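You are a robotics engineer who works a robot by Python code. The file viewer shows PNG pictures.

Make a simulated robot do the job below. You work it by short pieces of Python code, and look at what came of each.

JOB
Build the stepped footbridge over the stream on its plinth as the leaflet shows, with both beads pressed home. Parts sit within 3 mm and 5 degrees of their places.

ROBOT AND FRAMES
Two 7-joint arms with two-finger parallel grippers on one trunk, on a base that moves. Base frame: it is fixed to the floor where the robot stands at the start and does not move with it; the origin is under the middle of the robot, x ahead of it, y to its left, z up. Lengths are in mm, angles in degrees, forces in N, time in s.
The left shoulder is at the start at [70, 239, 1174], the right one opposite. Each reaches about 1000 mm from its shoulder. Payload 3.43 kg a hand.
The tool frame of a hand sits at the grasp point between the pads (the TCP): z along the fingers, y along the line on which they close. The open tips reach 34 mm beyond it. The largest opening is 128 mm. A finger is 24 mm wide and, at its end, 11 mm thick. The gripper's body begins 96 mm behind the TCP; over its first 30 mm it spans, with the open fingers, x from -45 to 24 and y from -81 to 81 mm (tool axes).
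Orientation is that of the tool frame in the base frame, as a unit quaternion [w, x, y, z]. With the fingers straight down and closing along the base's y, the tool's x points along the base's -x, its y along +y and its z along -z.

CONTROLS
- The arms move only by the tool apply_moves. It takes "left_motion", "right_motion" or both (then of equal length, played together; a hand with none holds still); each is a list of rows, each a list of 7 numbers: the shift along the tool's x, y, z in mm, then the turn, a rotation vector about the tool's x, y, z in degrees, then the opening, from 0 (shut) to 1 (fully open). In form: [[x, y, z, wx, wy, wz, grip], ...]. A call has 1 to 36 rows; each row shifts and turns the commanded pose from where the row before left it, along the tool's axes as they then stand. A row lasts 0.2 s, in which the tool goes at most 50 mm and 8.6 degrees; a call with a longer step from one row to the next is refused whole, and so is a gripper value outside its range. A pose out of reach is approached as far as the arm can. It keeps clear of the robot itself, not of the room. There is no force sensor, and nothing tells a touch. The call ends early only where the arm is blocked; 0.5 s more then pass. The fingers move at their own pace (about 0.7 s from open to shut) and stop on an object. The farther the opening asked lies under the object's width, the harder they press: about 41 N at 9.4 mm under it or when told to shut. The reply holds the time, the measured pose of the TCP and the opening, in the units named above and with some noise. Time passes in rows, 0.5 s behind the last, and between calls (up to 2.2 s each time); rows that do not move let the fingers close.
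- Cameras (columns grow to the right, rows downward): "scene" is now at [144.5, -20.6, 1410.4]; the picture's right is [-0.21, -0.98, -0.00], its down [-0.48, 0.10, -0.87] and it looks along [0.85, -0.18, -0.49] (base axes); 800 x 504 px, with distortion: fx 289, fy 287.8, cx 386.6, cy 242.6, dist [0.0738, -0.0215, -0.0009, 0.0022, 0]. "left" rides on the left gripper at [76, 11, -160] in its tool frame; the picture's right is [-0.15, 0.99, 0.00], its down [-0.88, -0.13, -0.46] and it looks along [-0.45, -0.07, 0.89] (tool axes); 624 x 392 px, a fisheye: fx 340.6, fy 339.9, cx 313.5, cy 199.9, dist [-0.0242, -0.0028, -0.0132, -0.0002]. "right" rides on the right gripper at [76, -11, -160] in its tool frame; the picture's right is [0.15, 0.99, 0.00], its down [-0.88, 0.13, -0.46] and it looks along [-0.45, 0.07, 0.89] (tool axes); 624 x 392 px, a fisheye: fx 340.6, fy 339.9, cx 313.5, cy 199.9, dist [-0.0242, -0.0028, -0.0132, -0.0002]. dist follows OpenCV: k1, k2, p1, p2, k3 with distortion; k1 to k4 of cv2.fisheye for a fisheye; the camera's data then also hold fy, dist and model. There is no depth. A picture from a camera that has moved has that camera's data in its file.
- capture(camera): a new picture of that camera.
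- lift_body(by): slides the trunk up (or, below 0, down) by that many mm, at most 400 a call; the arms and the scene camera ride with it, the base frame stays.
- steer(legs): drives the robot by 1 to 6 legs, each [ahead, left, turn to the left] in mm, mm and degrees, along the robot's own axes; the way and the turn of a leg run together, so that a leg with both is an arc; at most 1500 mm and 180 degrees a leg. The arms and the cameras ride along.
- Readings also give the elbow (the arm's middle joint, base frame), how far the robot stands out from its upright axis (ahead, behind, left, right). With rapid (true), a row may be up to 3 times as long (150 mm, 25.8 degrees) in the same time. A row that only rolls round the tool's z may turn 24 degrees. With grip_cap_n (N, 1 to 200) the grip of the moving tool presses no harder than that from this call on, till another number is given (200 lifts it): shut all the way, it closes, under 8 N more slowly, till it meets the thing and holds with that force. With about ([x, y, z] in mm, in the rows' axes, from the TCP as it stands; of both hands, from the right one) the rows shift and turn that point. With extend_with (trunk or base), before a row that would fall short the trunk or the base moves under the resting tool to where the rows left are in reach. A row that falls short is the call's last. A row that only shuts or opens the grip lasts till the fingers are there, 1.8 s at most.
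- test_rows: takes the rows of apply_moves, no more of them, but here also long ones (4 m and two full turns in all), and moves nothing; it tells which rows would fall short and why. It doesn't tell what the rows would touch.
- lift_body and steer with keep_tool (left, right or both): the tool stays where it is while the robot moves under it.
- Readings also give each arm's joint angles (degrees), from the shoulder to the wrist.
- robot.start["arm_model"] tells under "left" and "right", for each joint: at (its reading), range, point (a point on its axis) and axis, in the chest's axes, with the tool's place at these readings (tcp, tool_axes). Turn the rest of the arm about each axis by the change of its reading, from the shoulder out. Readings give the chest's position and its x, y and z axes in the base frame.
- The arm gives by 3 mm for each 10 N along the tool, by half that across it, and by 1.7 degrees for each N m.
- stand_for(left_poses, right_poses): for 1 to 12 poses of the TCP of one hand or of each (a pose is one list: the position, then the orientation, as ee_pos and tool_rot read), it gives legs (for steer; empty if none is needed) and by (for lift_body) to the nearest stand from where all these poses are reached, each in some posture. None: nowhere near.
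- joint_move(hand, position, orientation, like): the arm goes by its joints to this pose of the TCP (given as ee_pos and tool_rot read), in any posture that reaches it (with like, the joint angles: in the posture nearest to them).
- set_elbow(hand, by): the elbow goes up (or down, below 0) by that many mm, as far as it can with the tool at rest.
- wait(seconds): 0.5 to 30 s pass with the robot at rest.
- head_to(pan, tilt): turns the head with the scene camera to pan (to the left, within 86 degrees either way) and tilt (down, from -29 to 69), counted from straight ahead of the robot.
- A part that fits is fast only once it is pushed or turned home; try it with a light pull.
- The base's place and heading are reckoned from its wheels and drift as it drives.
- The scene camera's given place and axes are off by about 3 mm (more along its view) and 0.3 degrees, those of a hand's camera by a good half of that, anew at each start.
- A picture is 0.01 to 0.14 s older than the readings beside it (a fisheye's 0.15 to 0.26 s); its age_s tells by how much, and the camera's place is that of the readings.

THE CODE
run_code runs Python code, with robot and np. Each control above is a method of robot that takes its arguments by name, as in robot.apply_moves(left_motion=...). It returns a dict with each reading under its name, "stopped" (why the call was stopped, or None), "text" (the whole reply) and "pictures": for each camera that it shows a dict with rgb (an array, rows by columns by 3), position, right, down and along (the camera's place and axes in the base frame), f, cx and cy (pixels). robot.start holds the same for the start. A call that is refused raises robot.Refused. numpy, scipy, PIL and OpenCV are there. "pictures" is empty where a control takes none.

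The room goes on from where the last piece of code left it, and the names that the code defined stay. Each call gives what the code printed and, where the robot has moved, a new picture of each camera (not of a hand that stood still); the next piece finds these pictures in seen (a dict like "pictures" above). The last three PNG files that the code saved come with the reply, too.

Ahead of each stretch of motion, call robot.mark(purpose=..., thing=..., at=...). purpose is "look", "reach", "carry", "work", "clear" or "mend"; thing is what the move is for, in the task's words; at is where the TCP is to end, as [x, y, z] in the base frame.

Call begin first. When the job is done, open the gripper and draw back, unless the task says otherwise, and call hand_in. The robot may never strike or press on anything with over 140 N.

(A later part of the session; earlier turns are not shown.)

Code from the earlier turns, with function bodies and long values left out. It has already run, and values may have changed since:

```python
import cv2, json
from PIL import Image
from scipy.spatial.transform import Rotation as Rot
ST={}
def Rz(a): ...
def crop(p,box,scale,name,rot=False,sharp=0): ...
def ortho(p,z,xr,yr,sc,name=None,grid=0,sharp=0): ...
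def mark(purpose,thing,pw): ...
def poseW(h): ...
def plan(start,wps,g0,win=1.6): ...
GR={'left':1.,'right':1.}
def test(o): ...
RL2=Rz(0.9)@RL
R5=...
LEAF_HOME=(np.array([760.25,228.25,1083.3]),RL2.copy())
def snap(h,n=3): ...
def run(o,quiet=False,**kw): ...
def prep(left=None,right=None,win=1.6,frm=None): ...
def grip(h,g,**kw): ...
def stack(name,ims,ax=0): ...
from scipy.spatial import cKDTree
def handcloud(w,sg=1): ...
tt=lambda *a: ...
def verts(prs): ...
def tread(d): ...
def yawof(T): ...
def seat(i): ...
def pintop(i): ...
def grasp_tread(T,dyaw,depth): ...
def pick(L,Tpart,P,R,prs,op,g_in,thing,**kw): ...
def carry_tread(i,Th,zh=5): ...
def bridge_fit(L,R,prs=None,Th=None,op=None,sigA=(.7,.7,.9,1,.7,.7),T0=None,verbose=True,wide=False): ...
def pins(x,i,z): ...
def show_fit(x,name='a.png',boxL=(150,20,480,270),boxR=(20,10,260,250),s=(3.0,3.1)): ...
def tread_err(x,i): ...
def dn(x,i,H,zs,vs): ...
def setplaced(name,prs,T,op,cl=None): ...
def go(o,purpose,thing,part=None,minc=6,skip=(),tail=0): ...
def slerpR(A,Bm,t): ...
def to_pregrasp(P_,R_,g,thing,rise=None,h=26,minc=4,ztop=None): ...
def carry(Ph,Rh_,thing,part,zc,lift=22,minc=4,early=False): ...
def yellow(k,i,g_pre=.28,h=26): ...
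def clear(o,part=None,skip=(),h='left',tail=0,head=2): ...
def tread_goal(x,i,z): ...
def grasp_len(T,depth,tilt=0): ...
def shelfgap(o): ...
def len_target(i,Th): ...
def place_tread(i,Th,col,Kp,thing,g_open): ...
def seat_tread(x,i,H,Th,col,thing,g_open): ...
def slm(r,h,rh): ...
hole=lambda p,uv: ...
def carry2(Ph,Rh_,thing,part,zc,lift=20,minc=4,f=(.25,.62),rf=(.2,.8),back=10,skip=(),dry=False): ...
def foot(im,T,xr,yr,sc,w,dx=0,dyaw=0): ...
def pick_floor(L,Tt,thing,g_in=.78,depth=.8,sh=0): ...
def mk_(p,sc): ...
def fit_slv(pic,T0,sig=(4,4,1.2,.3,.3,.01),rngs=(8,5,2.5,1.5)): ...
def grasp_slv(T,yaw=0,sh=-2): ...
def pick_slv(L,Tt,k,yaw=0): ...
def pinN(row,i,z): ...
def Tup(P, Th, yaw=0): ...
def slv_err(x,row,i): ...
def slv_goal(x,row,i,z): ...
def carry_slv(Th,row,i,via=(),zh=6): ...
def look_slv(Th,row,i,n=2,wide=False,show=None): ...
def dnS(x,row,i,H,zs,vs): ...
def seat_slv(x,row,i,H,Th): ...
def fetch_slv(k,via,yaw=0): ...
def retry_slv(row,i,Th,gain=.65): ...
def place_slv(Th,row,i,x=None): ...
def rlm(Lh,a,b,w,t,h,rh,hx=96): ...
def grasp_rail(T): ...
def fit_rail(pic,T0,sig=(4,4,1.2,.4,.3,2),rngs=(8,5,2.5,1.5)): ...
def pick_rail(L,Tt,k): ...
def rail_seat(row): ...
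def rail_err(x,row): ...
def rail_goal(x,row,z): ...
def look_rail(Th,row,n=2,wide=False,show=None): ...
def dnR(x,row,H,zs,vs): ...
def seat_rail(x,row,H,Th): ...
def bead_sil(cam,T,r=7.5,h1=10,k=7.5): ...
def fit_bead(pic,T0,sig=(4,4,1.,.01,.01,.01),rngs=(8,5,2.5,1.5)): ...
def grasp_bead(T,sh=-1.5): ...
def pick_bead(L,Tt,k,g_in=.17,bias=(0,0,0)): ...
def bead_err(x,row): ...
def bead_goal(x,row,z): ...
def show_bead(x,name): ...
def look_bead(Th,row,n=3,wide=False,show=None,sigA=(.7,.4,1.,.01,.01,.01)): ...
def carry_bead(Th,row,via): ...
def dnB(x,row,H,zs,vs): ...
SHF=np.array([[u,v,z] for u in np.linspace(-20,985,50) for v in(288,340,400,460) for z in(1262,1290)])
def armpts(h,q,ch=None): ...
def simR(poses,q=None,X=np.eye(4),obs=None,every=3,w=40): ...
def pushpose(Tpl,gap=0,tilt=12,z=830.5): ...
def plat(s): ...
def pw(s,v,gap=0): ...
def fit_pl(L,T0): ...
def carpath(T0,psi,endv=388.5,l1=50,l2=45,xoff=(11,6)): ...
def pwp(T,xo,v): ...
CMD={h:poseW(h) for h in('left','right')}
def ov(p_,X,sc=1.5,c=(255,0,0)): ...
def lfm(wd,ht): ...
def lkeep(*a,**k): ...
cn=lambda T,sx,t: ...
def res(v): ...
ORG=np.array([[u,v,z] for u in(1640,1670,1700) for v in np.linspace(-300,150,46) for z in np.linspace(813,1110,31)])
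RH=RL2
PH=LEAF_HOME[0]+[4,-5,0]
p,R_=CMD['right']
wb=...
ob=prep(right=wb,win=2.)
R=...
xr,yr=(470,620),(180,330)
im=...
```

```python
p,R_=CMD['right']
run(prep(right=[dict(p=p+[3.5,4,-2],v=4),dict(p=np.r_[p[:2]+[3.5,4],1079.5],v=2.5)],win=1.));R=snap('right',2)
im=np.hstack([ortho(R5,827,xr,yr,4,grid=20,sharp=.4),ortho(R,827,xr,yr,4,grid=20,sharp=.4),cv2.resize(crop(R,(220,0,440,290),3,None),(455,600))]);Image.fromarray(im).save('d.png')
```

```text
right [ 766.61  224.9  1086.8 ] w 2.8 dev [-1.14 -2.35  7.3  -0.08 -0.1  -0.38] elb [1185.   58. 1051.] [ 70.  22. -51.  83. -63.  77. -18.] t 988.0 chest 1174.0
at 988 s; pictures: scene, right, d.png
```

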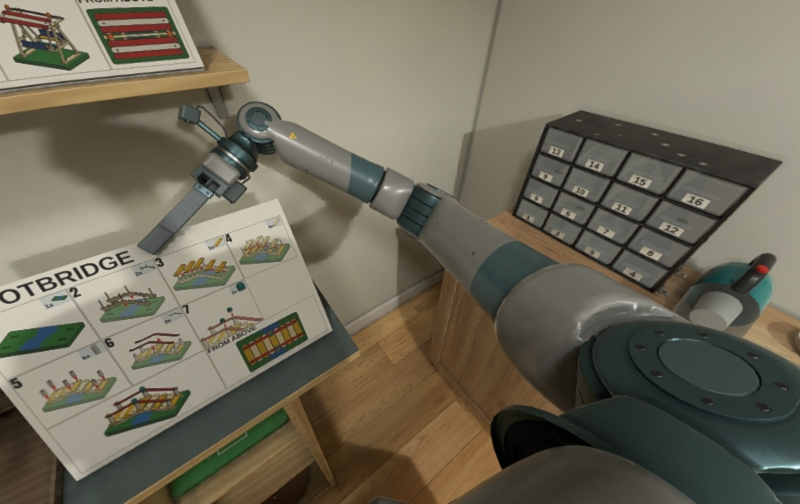

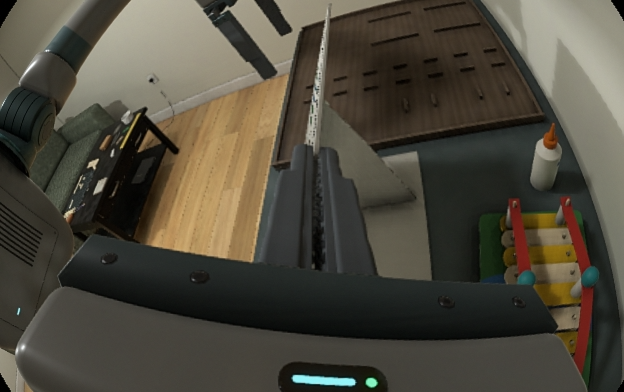

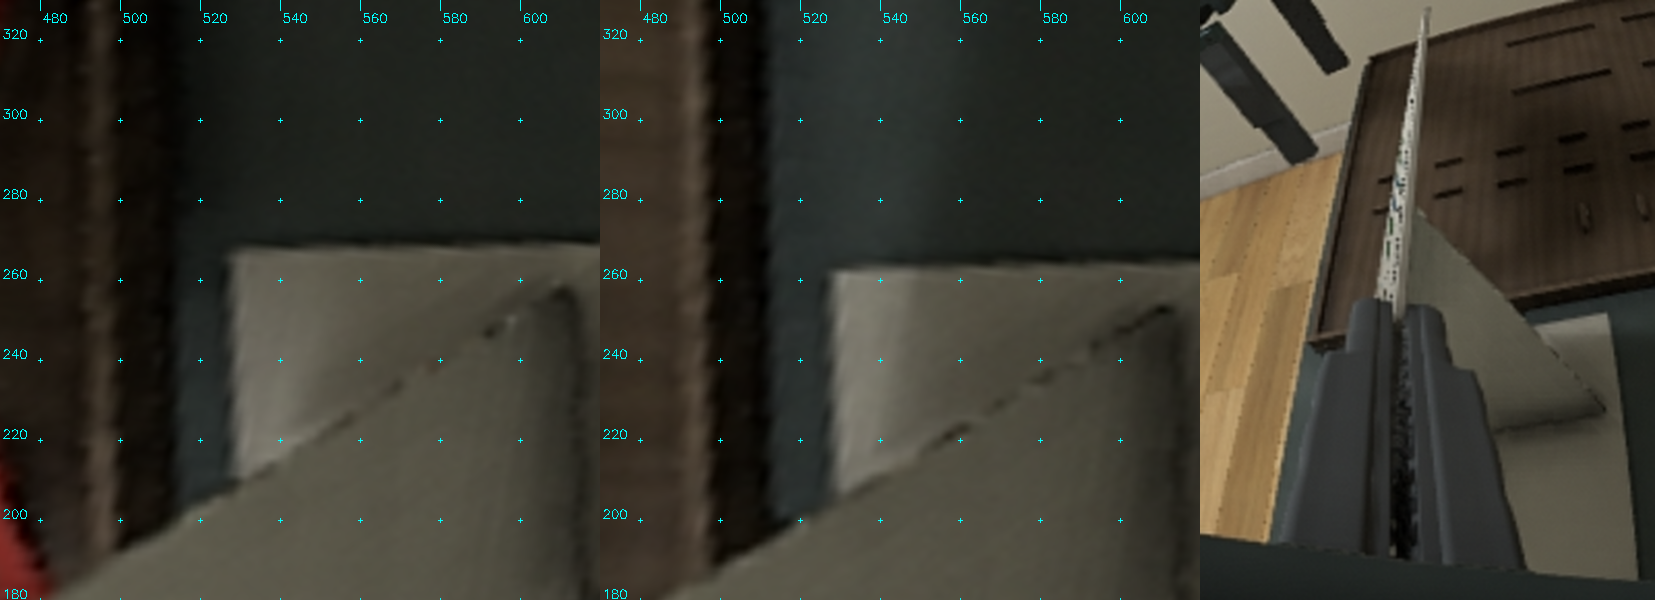

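```python
print(CMD)
print(RL2)
print(LEAF_HOME)
print(poseW('right'))
from PIL import Image
a=robot.capture(camera='scene'); b=robot.capture(camera='right')
Image.fromarray(a['pictures']['scene']['rgb']).resize((1600,1008),Image.LANCZOS).save('fin_s0.png')
Image.fromarray(b['pictures']['right']['rgb']).resize((1248,784),Image.LANCZOS).save('fin_r0.png')
print(b['text'])
```

```text
{'left': (array([ 378.72,   72.19, 1000.8 ]), array([[-0.04, -1.  ,  0.  ],
       [-0.99,  0.04,  0.1 ],
       [-0.1 , -0.  , -0.99]])), 'right': (array([ 767.75,  227.25, 1079.5 ]), array([[-0.51, -0.01, -0.86],
       [ 0.43,  0.87, -0.26],
       [ 0.75, -0.5 , -0.43]]))}
[[-0.51 -0.01 -0.86]
 [ 0.43  0.87 -0.26]
 [ 0.75 -0.5  -0.43]]
(array([ 760.25,  228.25, 1083.3 ]), array([[-0.51, -0.01, -0.86],
       [ 0.43,  0.87, -0.26],
       [ 0.75, -0.5 , -0.43]]))
(array([ 766.61,  224.9 , 1086.8 ]), array([[-0.51, -0.01, -0.86],
       [ 0.43,  0.87, -0.26],
       [ 0.75, -0.5 , -0.43]]))
taken
at 988 s; pictures: fin_s0.png, fin_r0.png
```

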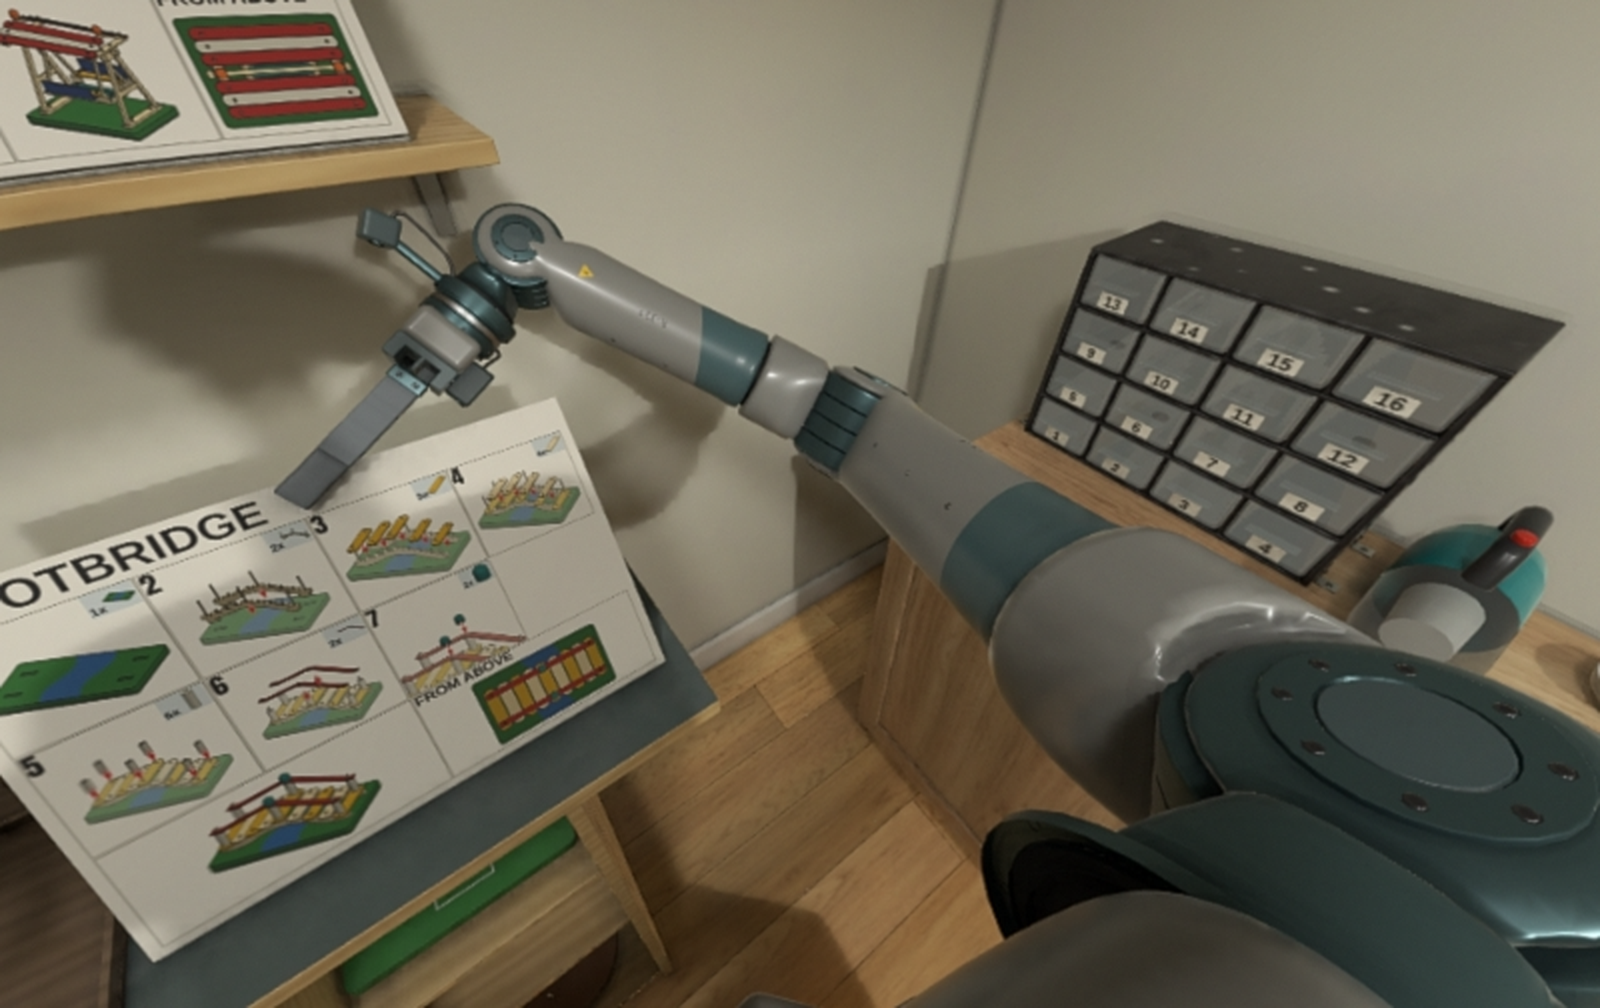

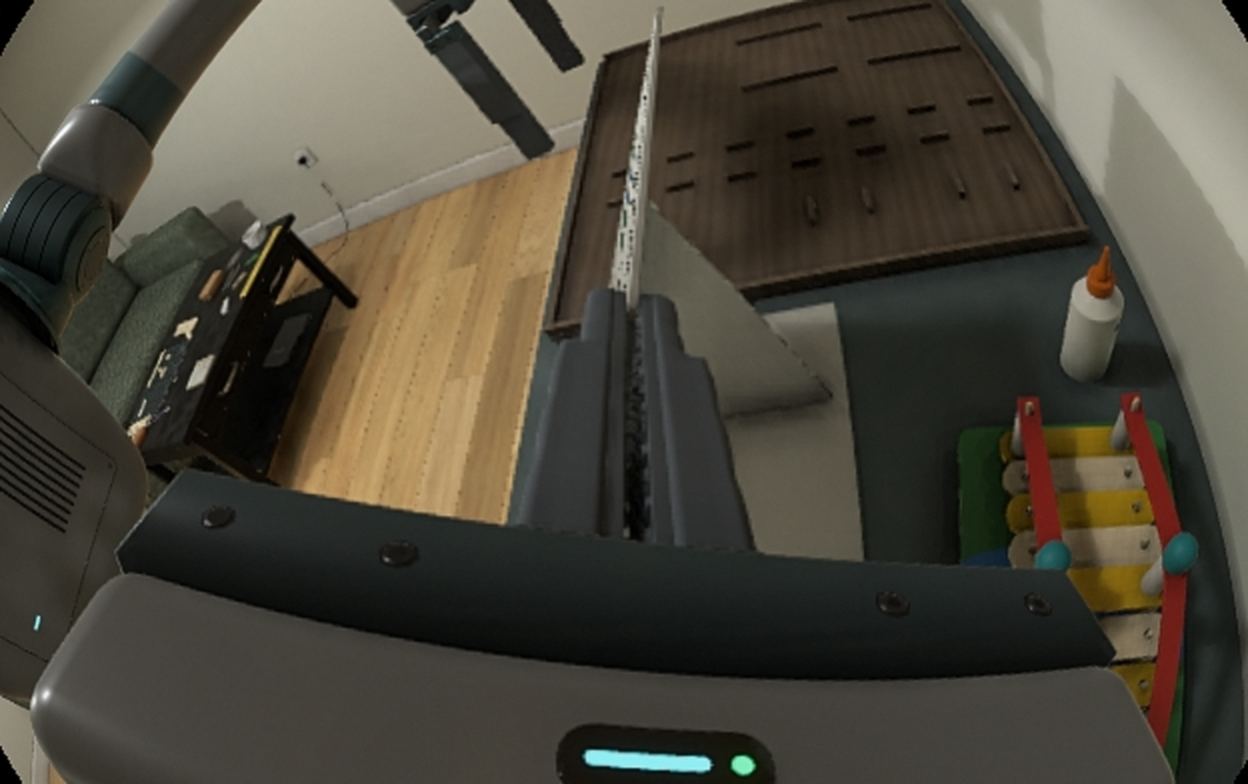

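```python
print(GR, ST['right_width'])
P0,R0=CMD['right']
Pm,Rm=poseW('right')
print(Rot.from_matrix(R0.T@Rm).as_rotvec(degrees=True))
P1=np.array([767.0,225.4,1085.8])
o1=prep(right=[dict(p=P1,R=R0,g=GR['right'])])
print(np.round(o1['right'][1],2))
up=np.array([0,.5,.866])
way=[dict(p=P1+np.array([60,0,0])+up*8,R=R0,g=.4),dict(p=np.array([1015,231,1093.]),R=R0,g=.4),dict(p=np.array([1110,150,1100.]),R=R0,g=1.)]
ps,gs=plan((P1,R0),way,.4,1.6)
print(len(ps))
simR(ps,obs=dict(shelf=SHF,org=ORG),every=1)
```

```text
{'left': 1.0, 'right': 0.0} 2.8
[-0.29  0.1   0.26]
[[ 2.16 -2.37 -0.8   0.    0.    0.    0.  ]
 [ 2.16 -2.37 -0.8   0.    0.    0.    0.  ]]
12
0 [ 767.  225. 1086.] q [ 70.  22. -51.  82. -62.  77. -19.] e 0.1 elb [1178.   56. 1054.] {'shelf': (74, 5), 'org': (462, 627)}
1 [ 778.  226. 1087.] q [ 70.  23. -51.  82. -62.  78. -20.] e 0.1 elb [1185.   53. 1055.] {'shelf': (72, 2), 'org': (455, 617)}
2 [ 812.  228. 1091.] q [ 69.  26. -49.  82. -60.  80. -21.] e 0.0 elb [1205.   46. 1057.] {'shelf': (75, 4), 'org': (434, 585)}
3 [ 851.  230. 1093.] q [ 69.  29. -48.  81. -58.  83. -23.] e 0.0 elb [1228.   35. 1058.] {'shelf': (91, 3), 'org': (411, 548)}
4 [ 893.  230. 1093.] q [ 69.  33. -47.  81. -56.  86. -25.] e 0.0 elb [1251.   23. 1060.] {'shelf': (110, 3), 'org': (389, 508)}
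5 [ 932.  230. 1093.] q [ 68.  35. -46.  79. -54.  89. -27.] e 0.0 elb [1270.   12. 1062.] {'shelf': (129, 25), 'org': (369, 471)}
6 [ 973.  231. 1093.] q [ 68.  38. -44.  77. -53.  93. -30.] e 0.0 elb [1288.    1. 1066.] {'shelf': (155, 66), 'org': (351, 432)}
7 [1011.  226. 1093.] q [ 68.  41. -44.  76. -51.  96. -32.] e 0.0 elb [1306.  -12. 1069.] {'shelf': (183, 103), 'org': (334, 396)}
8 [1045.  205. 1095.] q [ 66.  46. -42.  79. -49.  97. -33.] e 0.0 elb [1331.  -35. 1070.] {'shelf': (214, 138), 'org': (309, 358)}
9 [1075.  180. 1097.] q [ 64.  50. -41.  82. -47.  98. -33.] e 0.0 elb [1356.  -61. 1070.] {'shelf': (245, 169), 'org': (284, 323)}
10 [1101.  157. 1099.] q [ 62.  54. -39.  85. -44.  99. -33.] e 0.0 elb [1376.  -85. 1073.] {'shelf': (274, 198), 'org': (264, 294)}
11 [1110.  150. 1100.] q [ 61.  56. -39.  85. -44.  99. -34.] e 0.2 elb [1382.  -93. 1074.] {'shelf': (284, 207), 'org': (258, 284)}
at 988 s; pictures: none, as the robot has not moved
```

```python
print(SHF.min(0),SHF.max(0))
hc=handcloud(50,-1); H=hc@R0.T+P1
print(H.min(0),H.max(0), H[H[:,2].argmax()])
nrm=np.array([0,.866,-.5])
# distance of the gripper body (behind fingers) to the leaflet's top edge line
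edge=np.array([[u,222,1087] for u in np.arange(530,951,2.)])
body=hc[hc[:,2]<-90]
for off in (np.zeros(3),up*4+nrm*6,up*6+nrm*10):
    Pq=P1+off
    print(np.round(off,1),'body-edge',cKDTree(edge).query(body@R0.T+Pq)[0].min().round(1),'top',(hc@R0.T+Pq)[:,2].max().round(1))
```

```text
[ -20.  288. 1262.] [ 985.  460. 1290.]
[ 731.11  173.14 1043.68] [1029.64  340.13 1262.57] [ 878.53  291.12 1262.57]
[0. 0. 0.] body-edge 9.5 top 1262.6
[0.  7.2 0.5] body-edge 13.6 top 1263.0
[ 0.  11.7  0.2] body-edge 15.2 top 1262.8
at 988 s; pictures: none, as the robot has not moved
```

```python
off=up*4+nrm*6
Pend=np.array([1110,150,1100.])
mark('clear','the leaflet',Pend)
o1=prep(right=[dict(p=P1,R=R0,g=0.)])
run(o1)
print(np.round(poseW('right')[0]-CMD['right'][0],1))
grip('right',.4)
print(np.round(poseW('right')[0]-CMD['right'][0],1), ST['right_width'])
b=robot.capture(camera='right')
Image.fromarray(b['pictures']['right']['rgb']).resize((1248,784),Image.LANCZOS).save('fin_r1.png')
way=[dict(p=P1+np.array([50,0,0])+off,R=R0,g=.4),dict(p=np.array([1015,P1[1]+off[1],P1[2]+off[2]]),R=R0,g=.4),dict(p=Pend,R=R0,g=1.)]
o2=prep(right=way)
ok=test(o2)
dev=np.linalg.norm(poseW('right')[0]-CMD['right'][0])
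if ok and dev<3 and ST['right_width']>40:
    run(o2)
print(poseW('right')[0])
```

```text
right [ 766.62  224.8  1086.8 ] w 2.8 dev [-0.38 -0.6   1.   -0.08 -0.1  -0.38] elb [1183.   54. 1050.] [ 70.  22. -51.  84. -63.  77. -18.] t 988.7 chest 1173.4
[-0.4 -0.6  1. ]
right [ 766.95  223.74 1086.5 ] w 51.5 dev [-0.05 -1.66  0.7  -0.25 -0.27  0.05] elb [1183.   54. 1050.] [ 70.  22. -51.  84. -62.  77. -18.] t 989.4 chest 1173.6
[-0.  -1.7  0.7] 51.5
11 rows: every row is in reach
Traceback (most recent call last):
  File "code179", line 16, in <module>
    run(o2)
    ~~~^^^^
  File "code40", line 21, in run
    if not quiet or r['stopped']: rep(r,list(o))
                                  ~~~^^^^^^^^^^^
  File "code40", line 12, in rep
    p,R=poseW(h); print(h,p,'w',ST[h+'_width'],'dev',dev(h),'elb',W(ST[h+'_elbow']).round(),np.round(ST[h+'_joint angles']),'t',ST['time_s'],'chest',ST['chest position'][2])
                                                     ~~~^^^
TypeError: 'numpy.float64' object is not callable
at 993 s; pictures: scene, right, fin_r1.png
```

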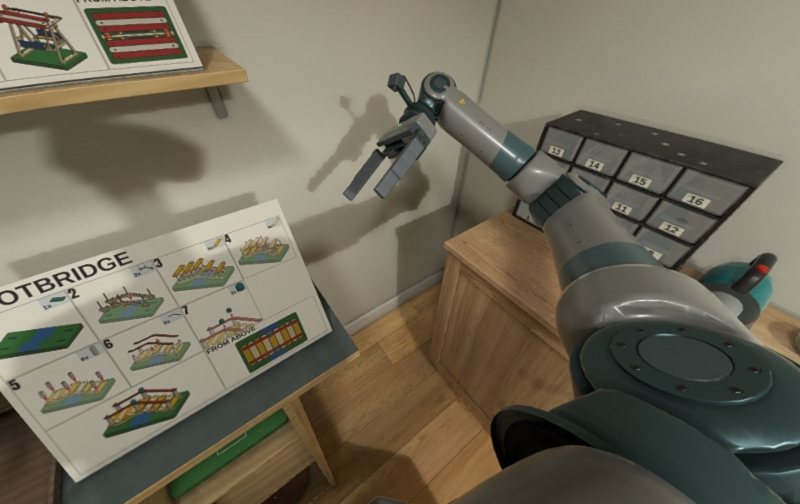

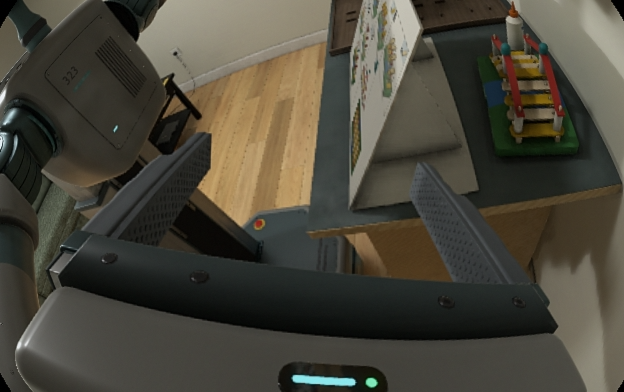

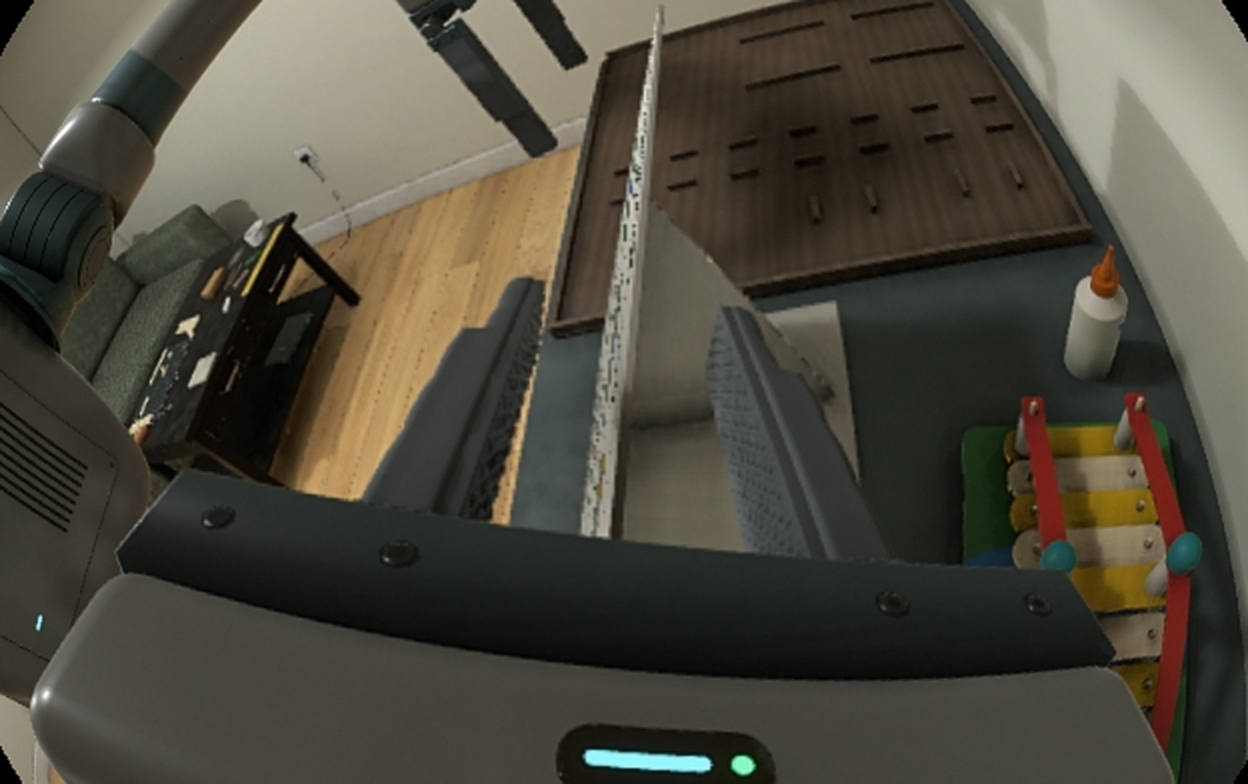

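```python
print(poseW('right')[0], CMD['right'][0], ST['right_width'], poseW('left')[0], ST['left_width'])
ims=[robot.capture(camera='right')['pictures']['right']['rgb'].astype(float) for _ in range(6)]
im=np.mean(ims,0).clip(0,255).astype(np.uint8)
Image.fromarray(im[0:200,420:624]).resize((1224,1200),Image.LANCZOS).save('fin_bridge.png')
a=robot.capture(camera='scene')['pictures']['scene']['rgb']
Image.fromarray(a).resize((1600,1008),Image.LANCZOS).save('fin_s2.png')
l=robot.capture(camera='left')['pictures']['left']['rgb']
Image.fromarray(l).resize((1248,784),Image.LANCZOS).save('fin_l2.png')
```

```text
[1113.02  149.96 1101.4 ] [1110.  150. 1100.] 128.0 [ 376.39   71.5  1001.3 ] 126.6
at 993 s; pictures: fin_bridge.png, fin_s2.png, fin_l2.png
```

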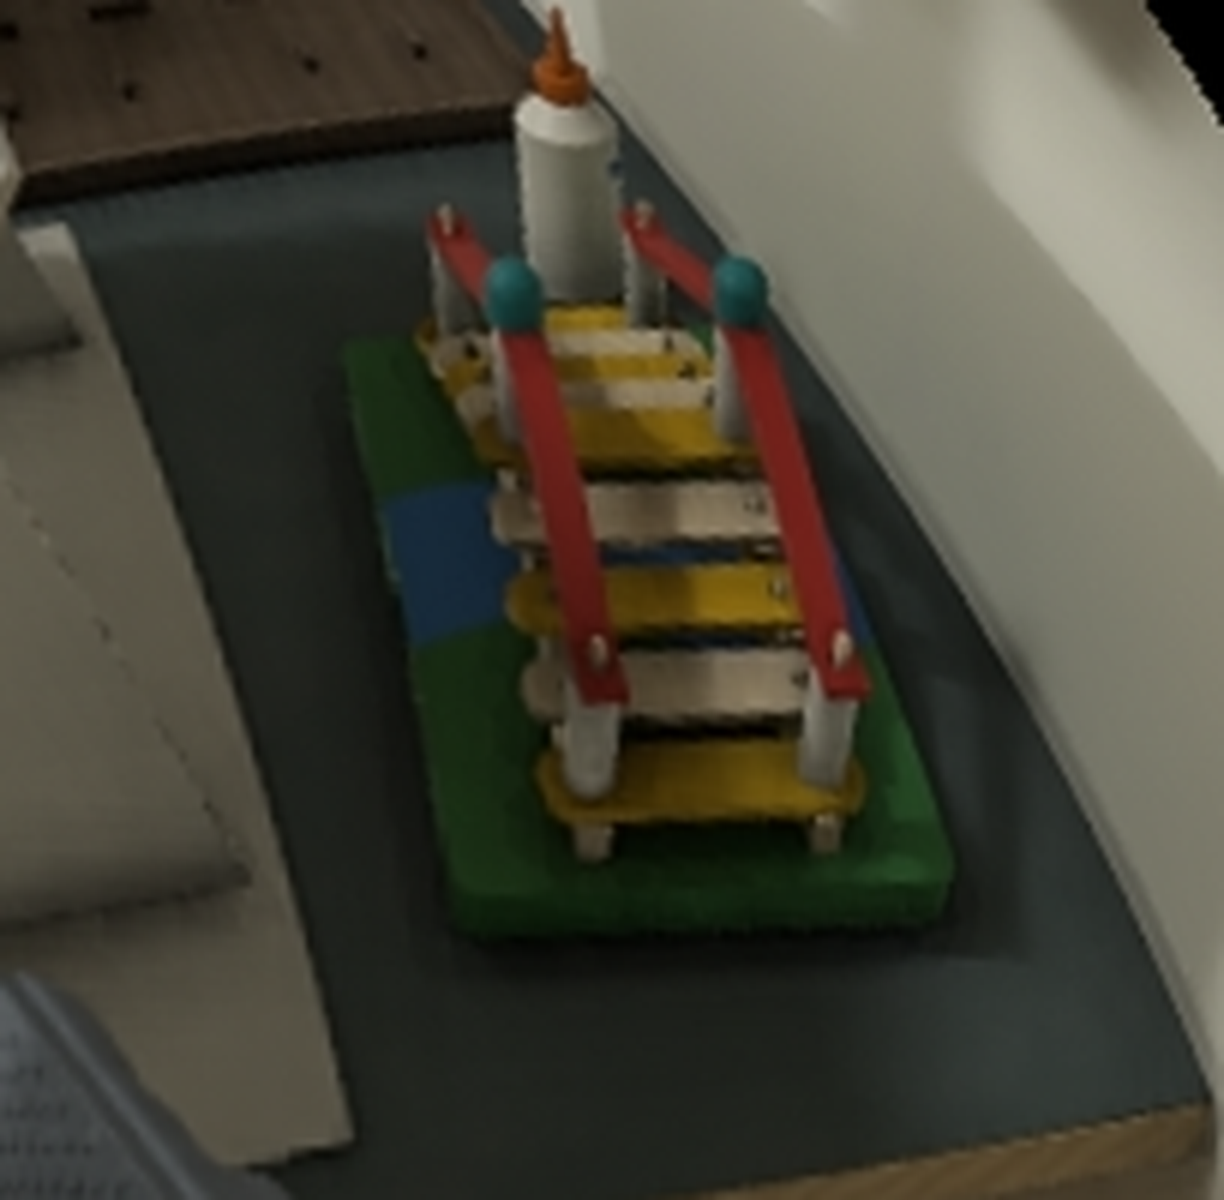

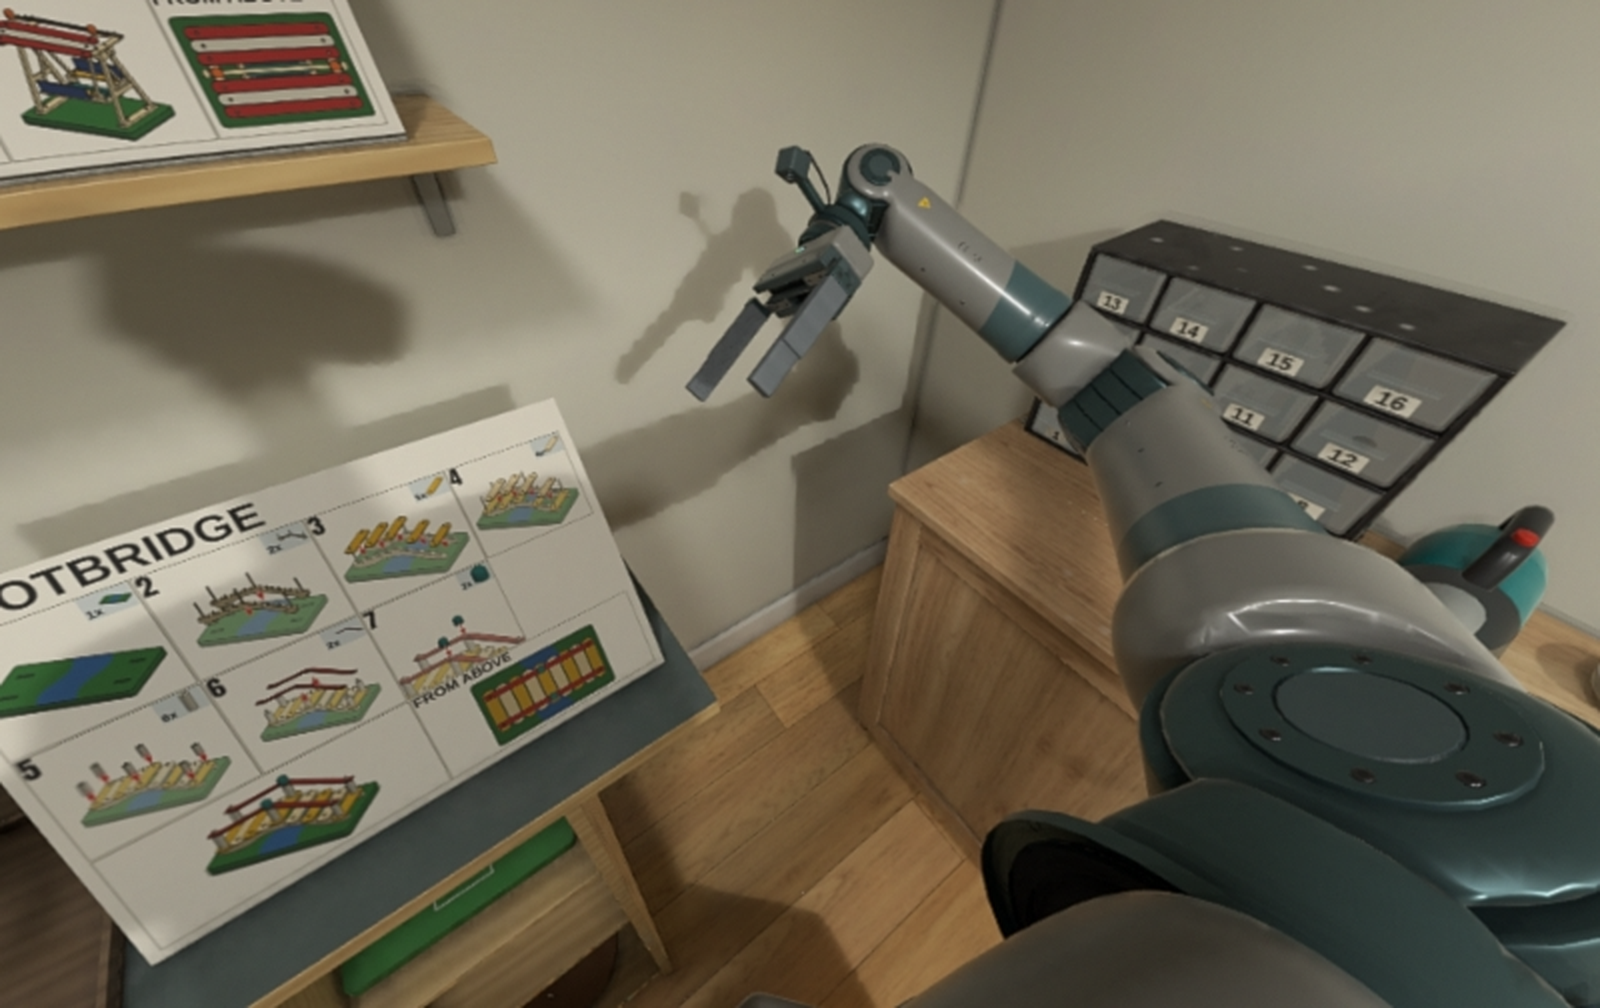

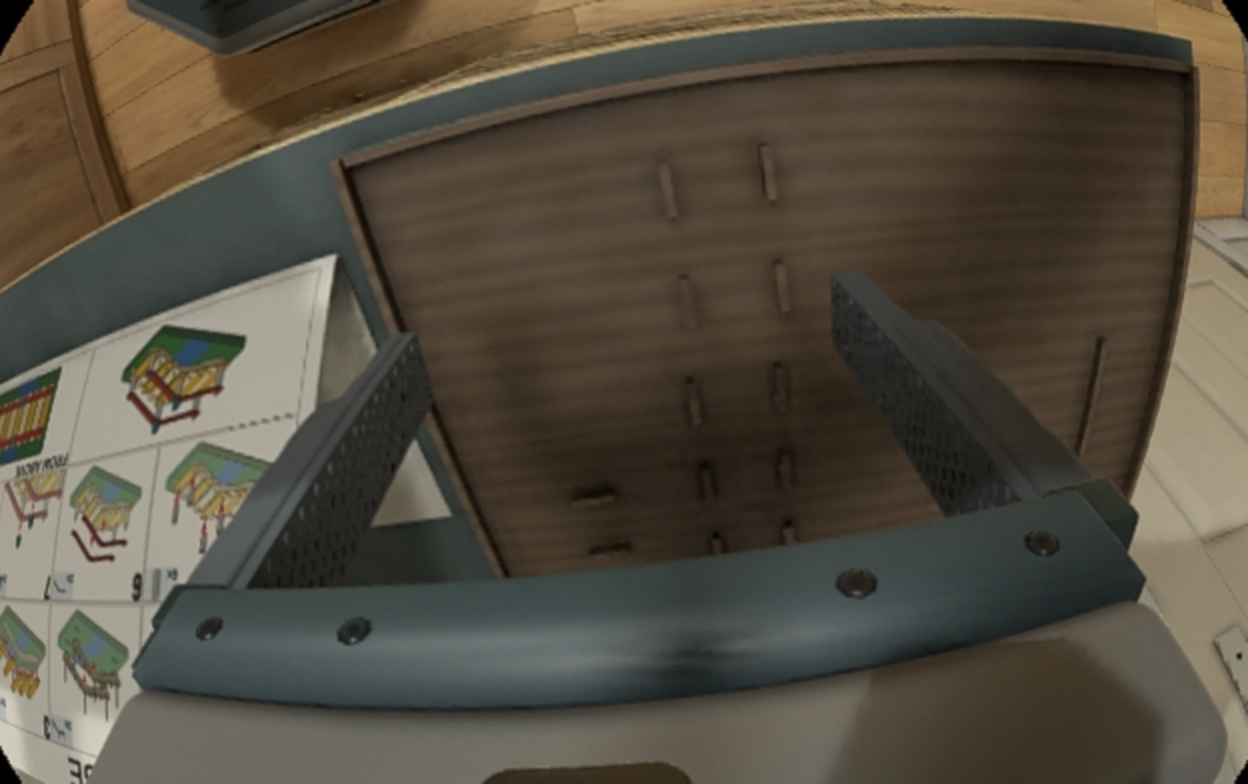

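Request:
hand_in()

```text
Handed in.
```

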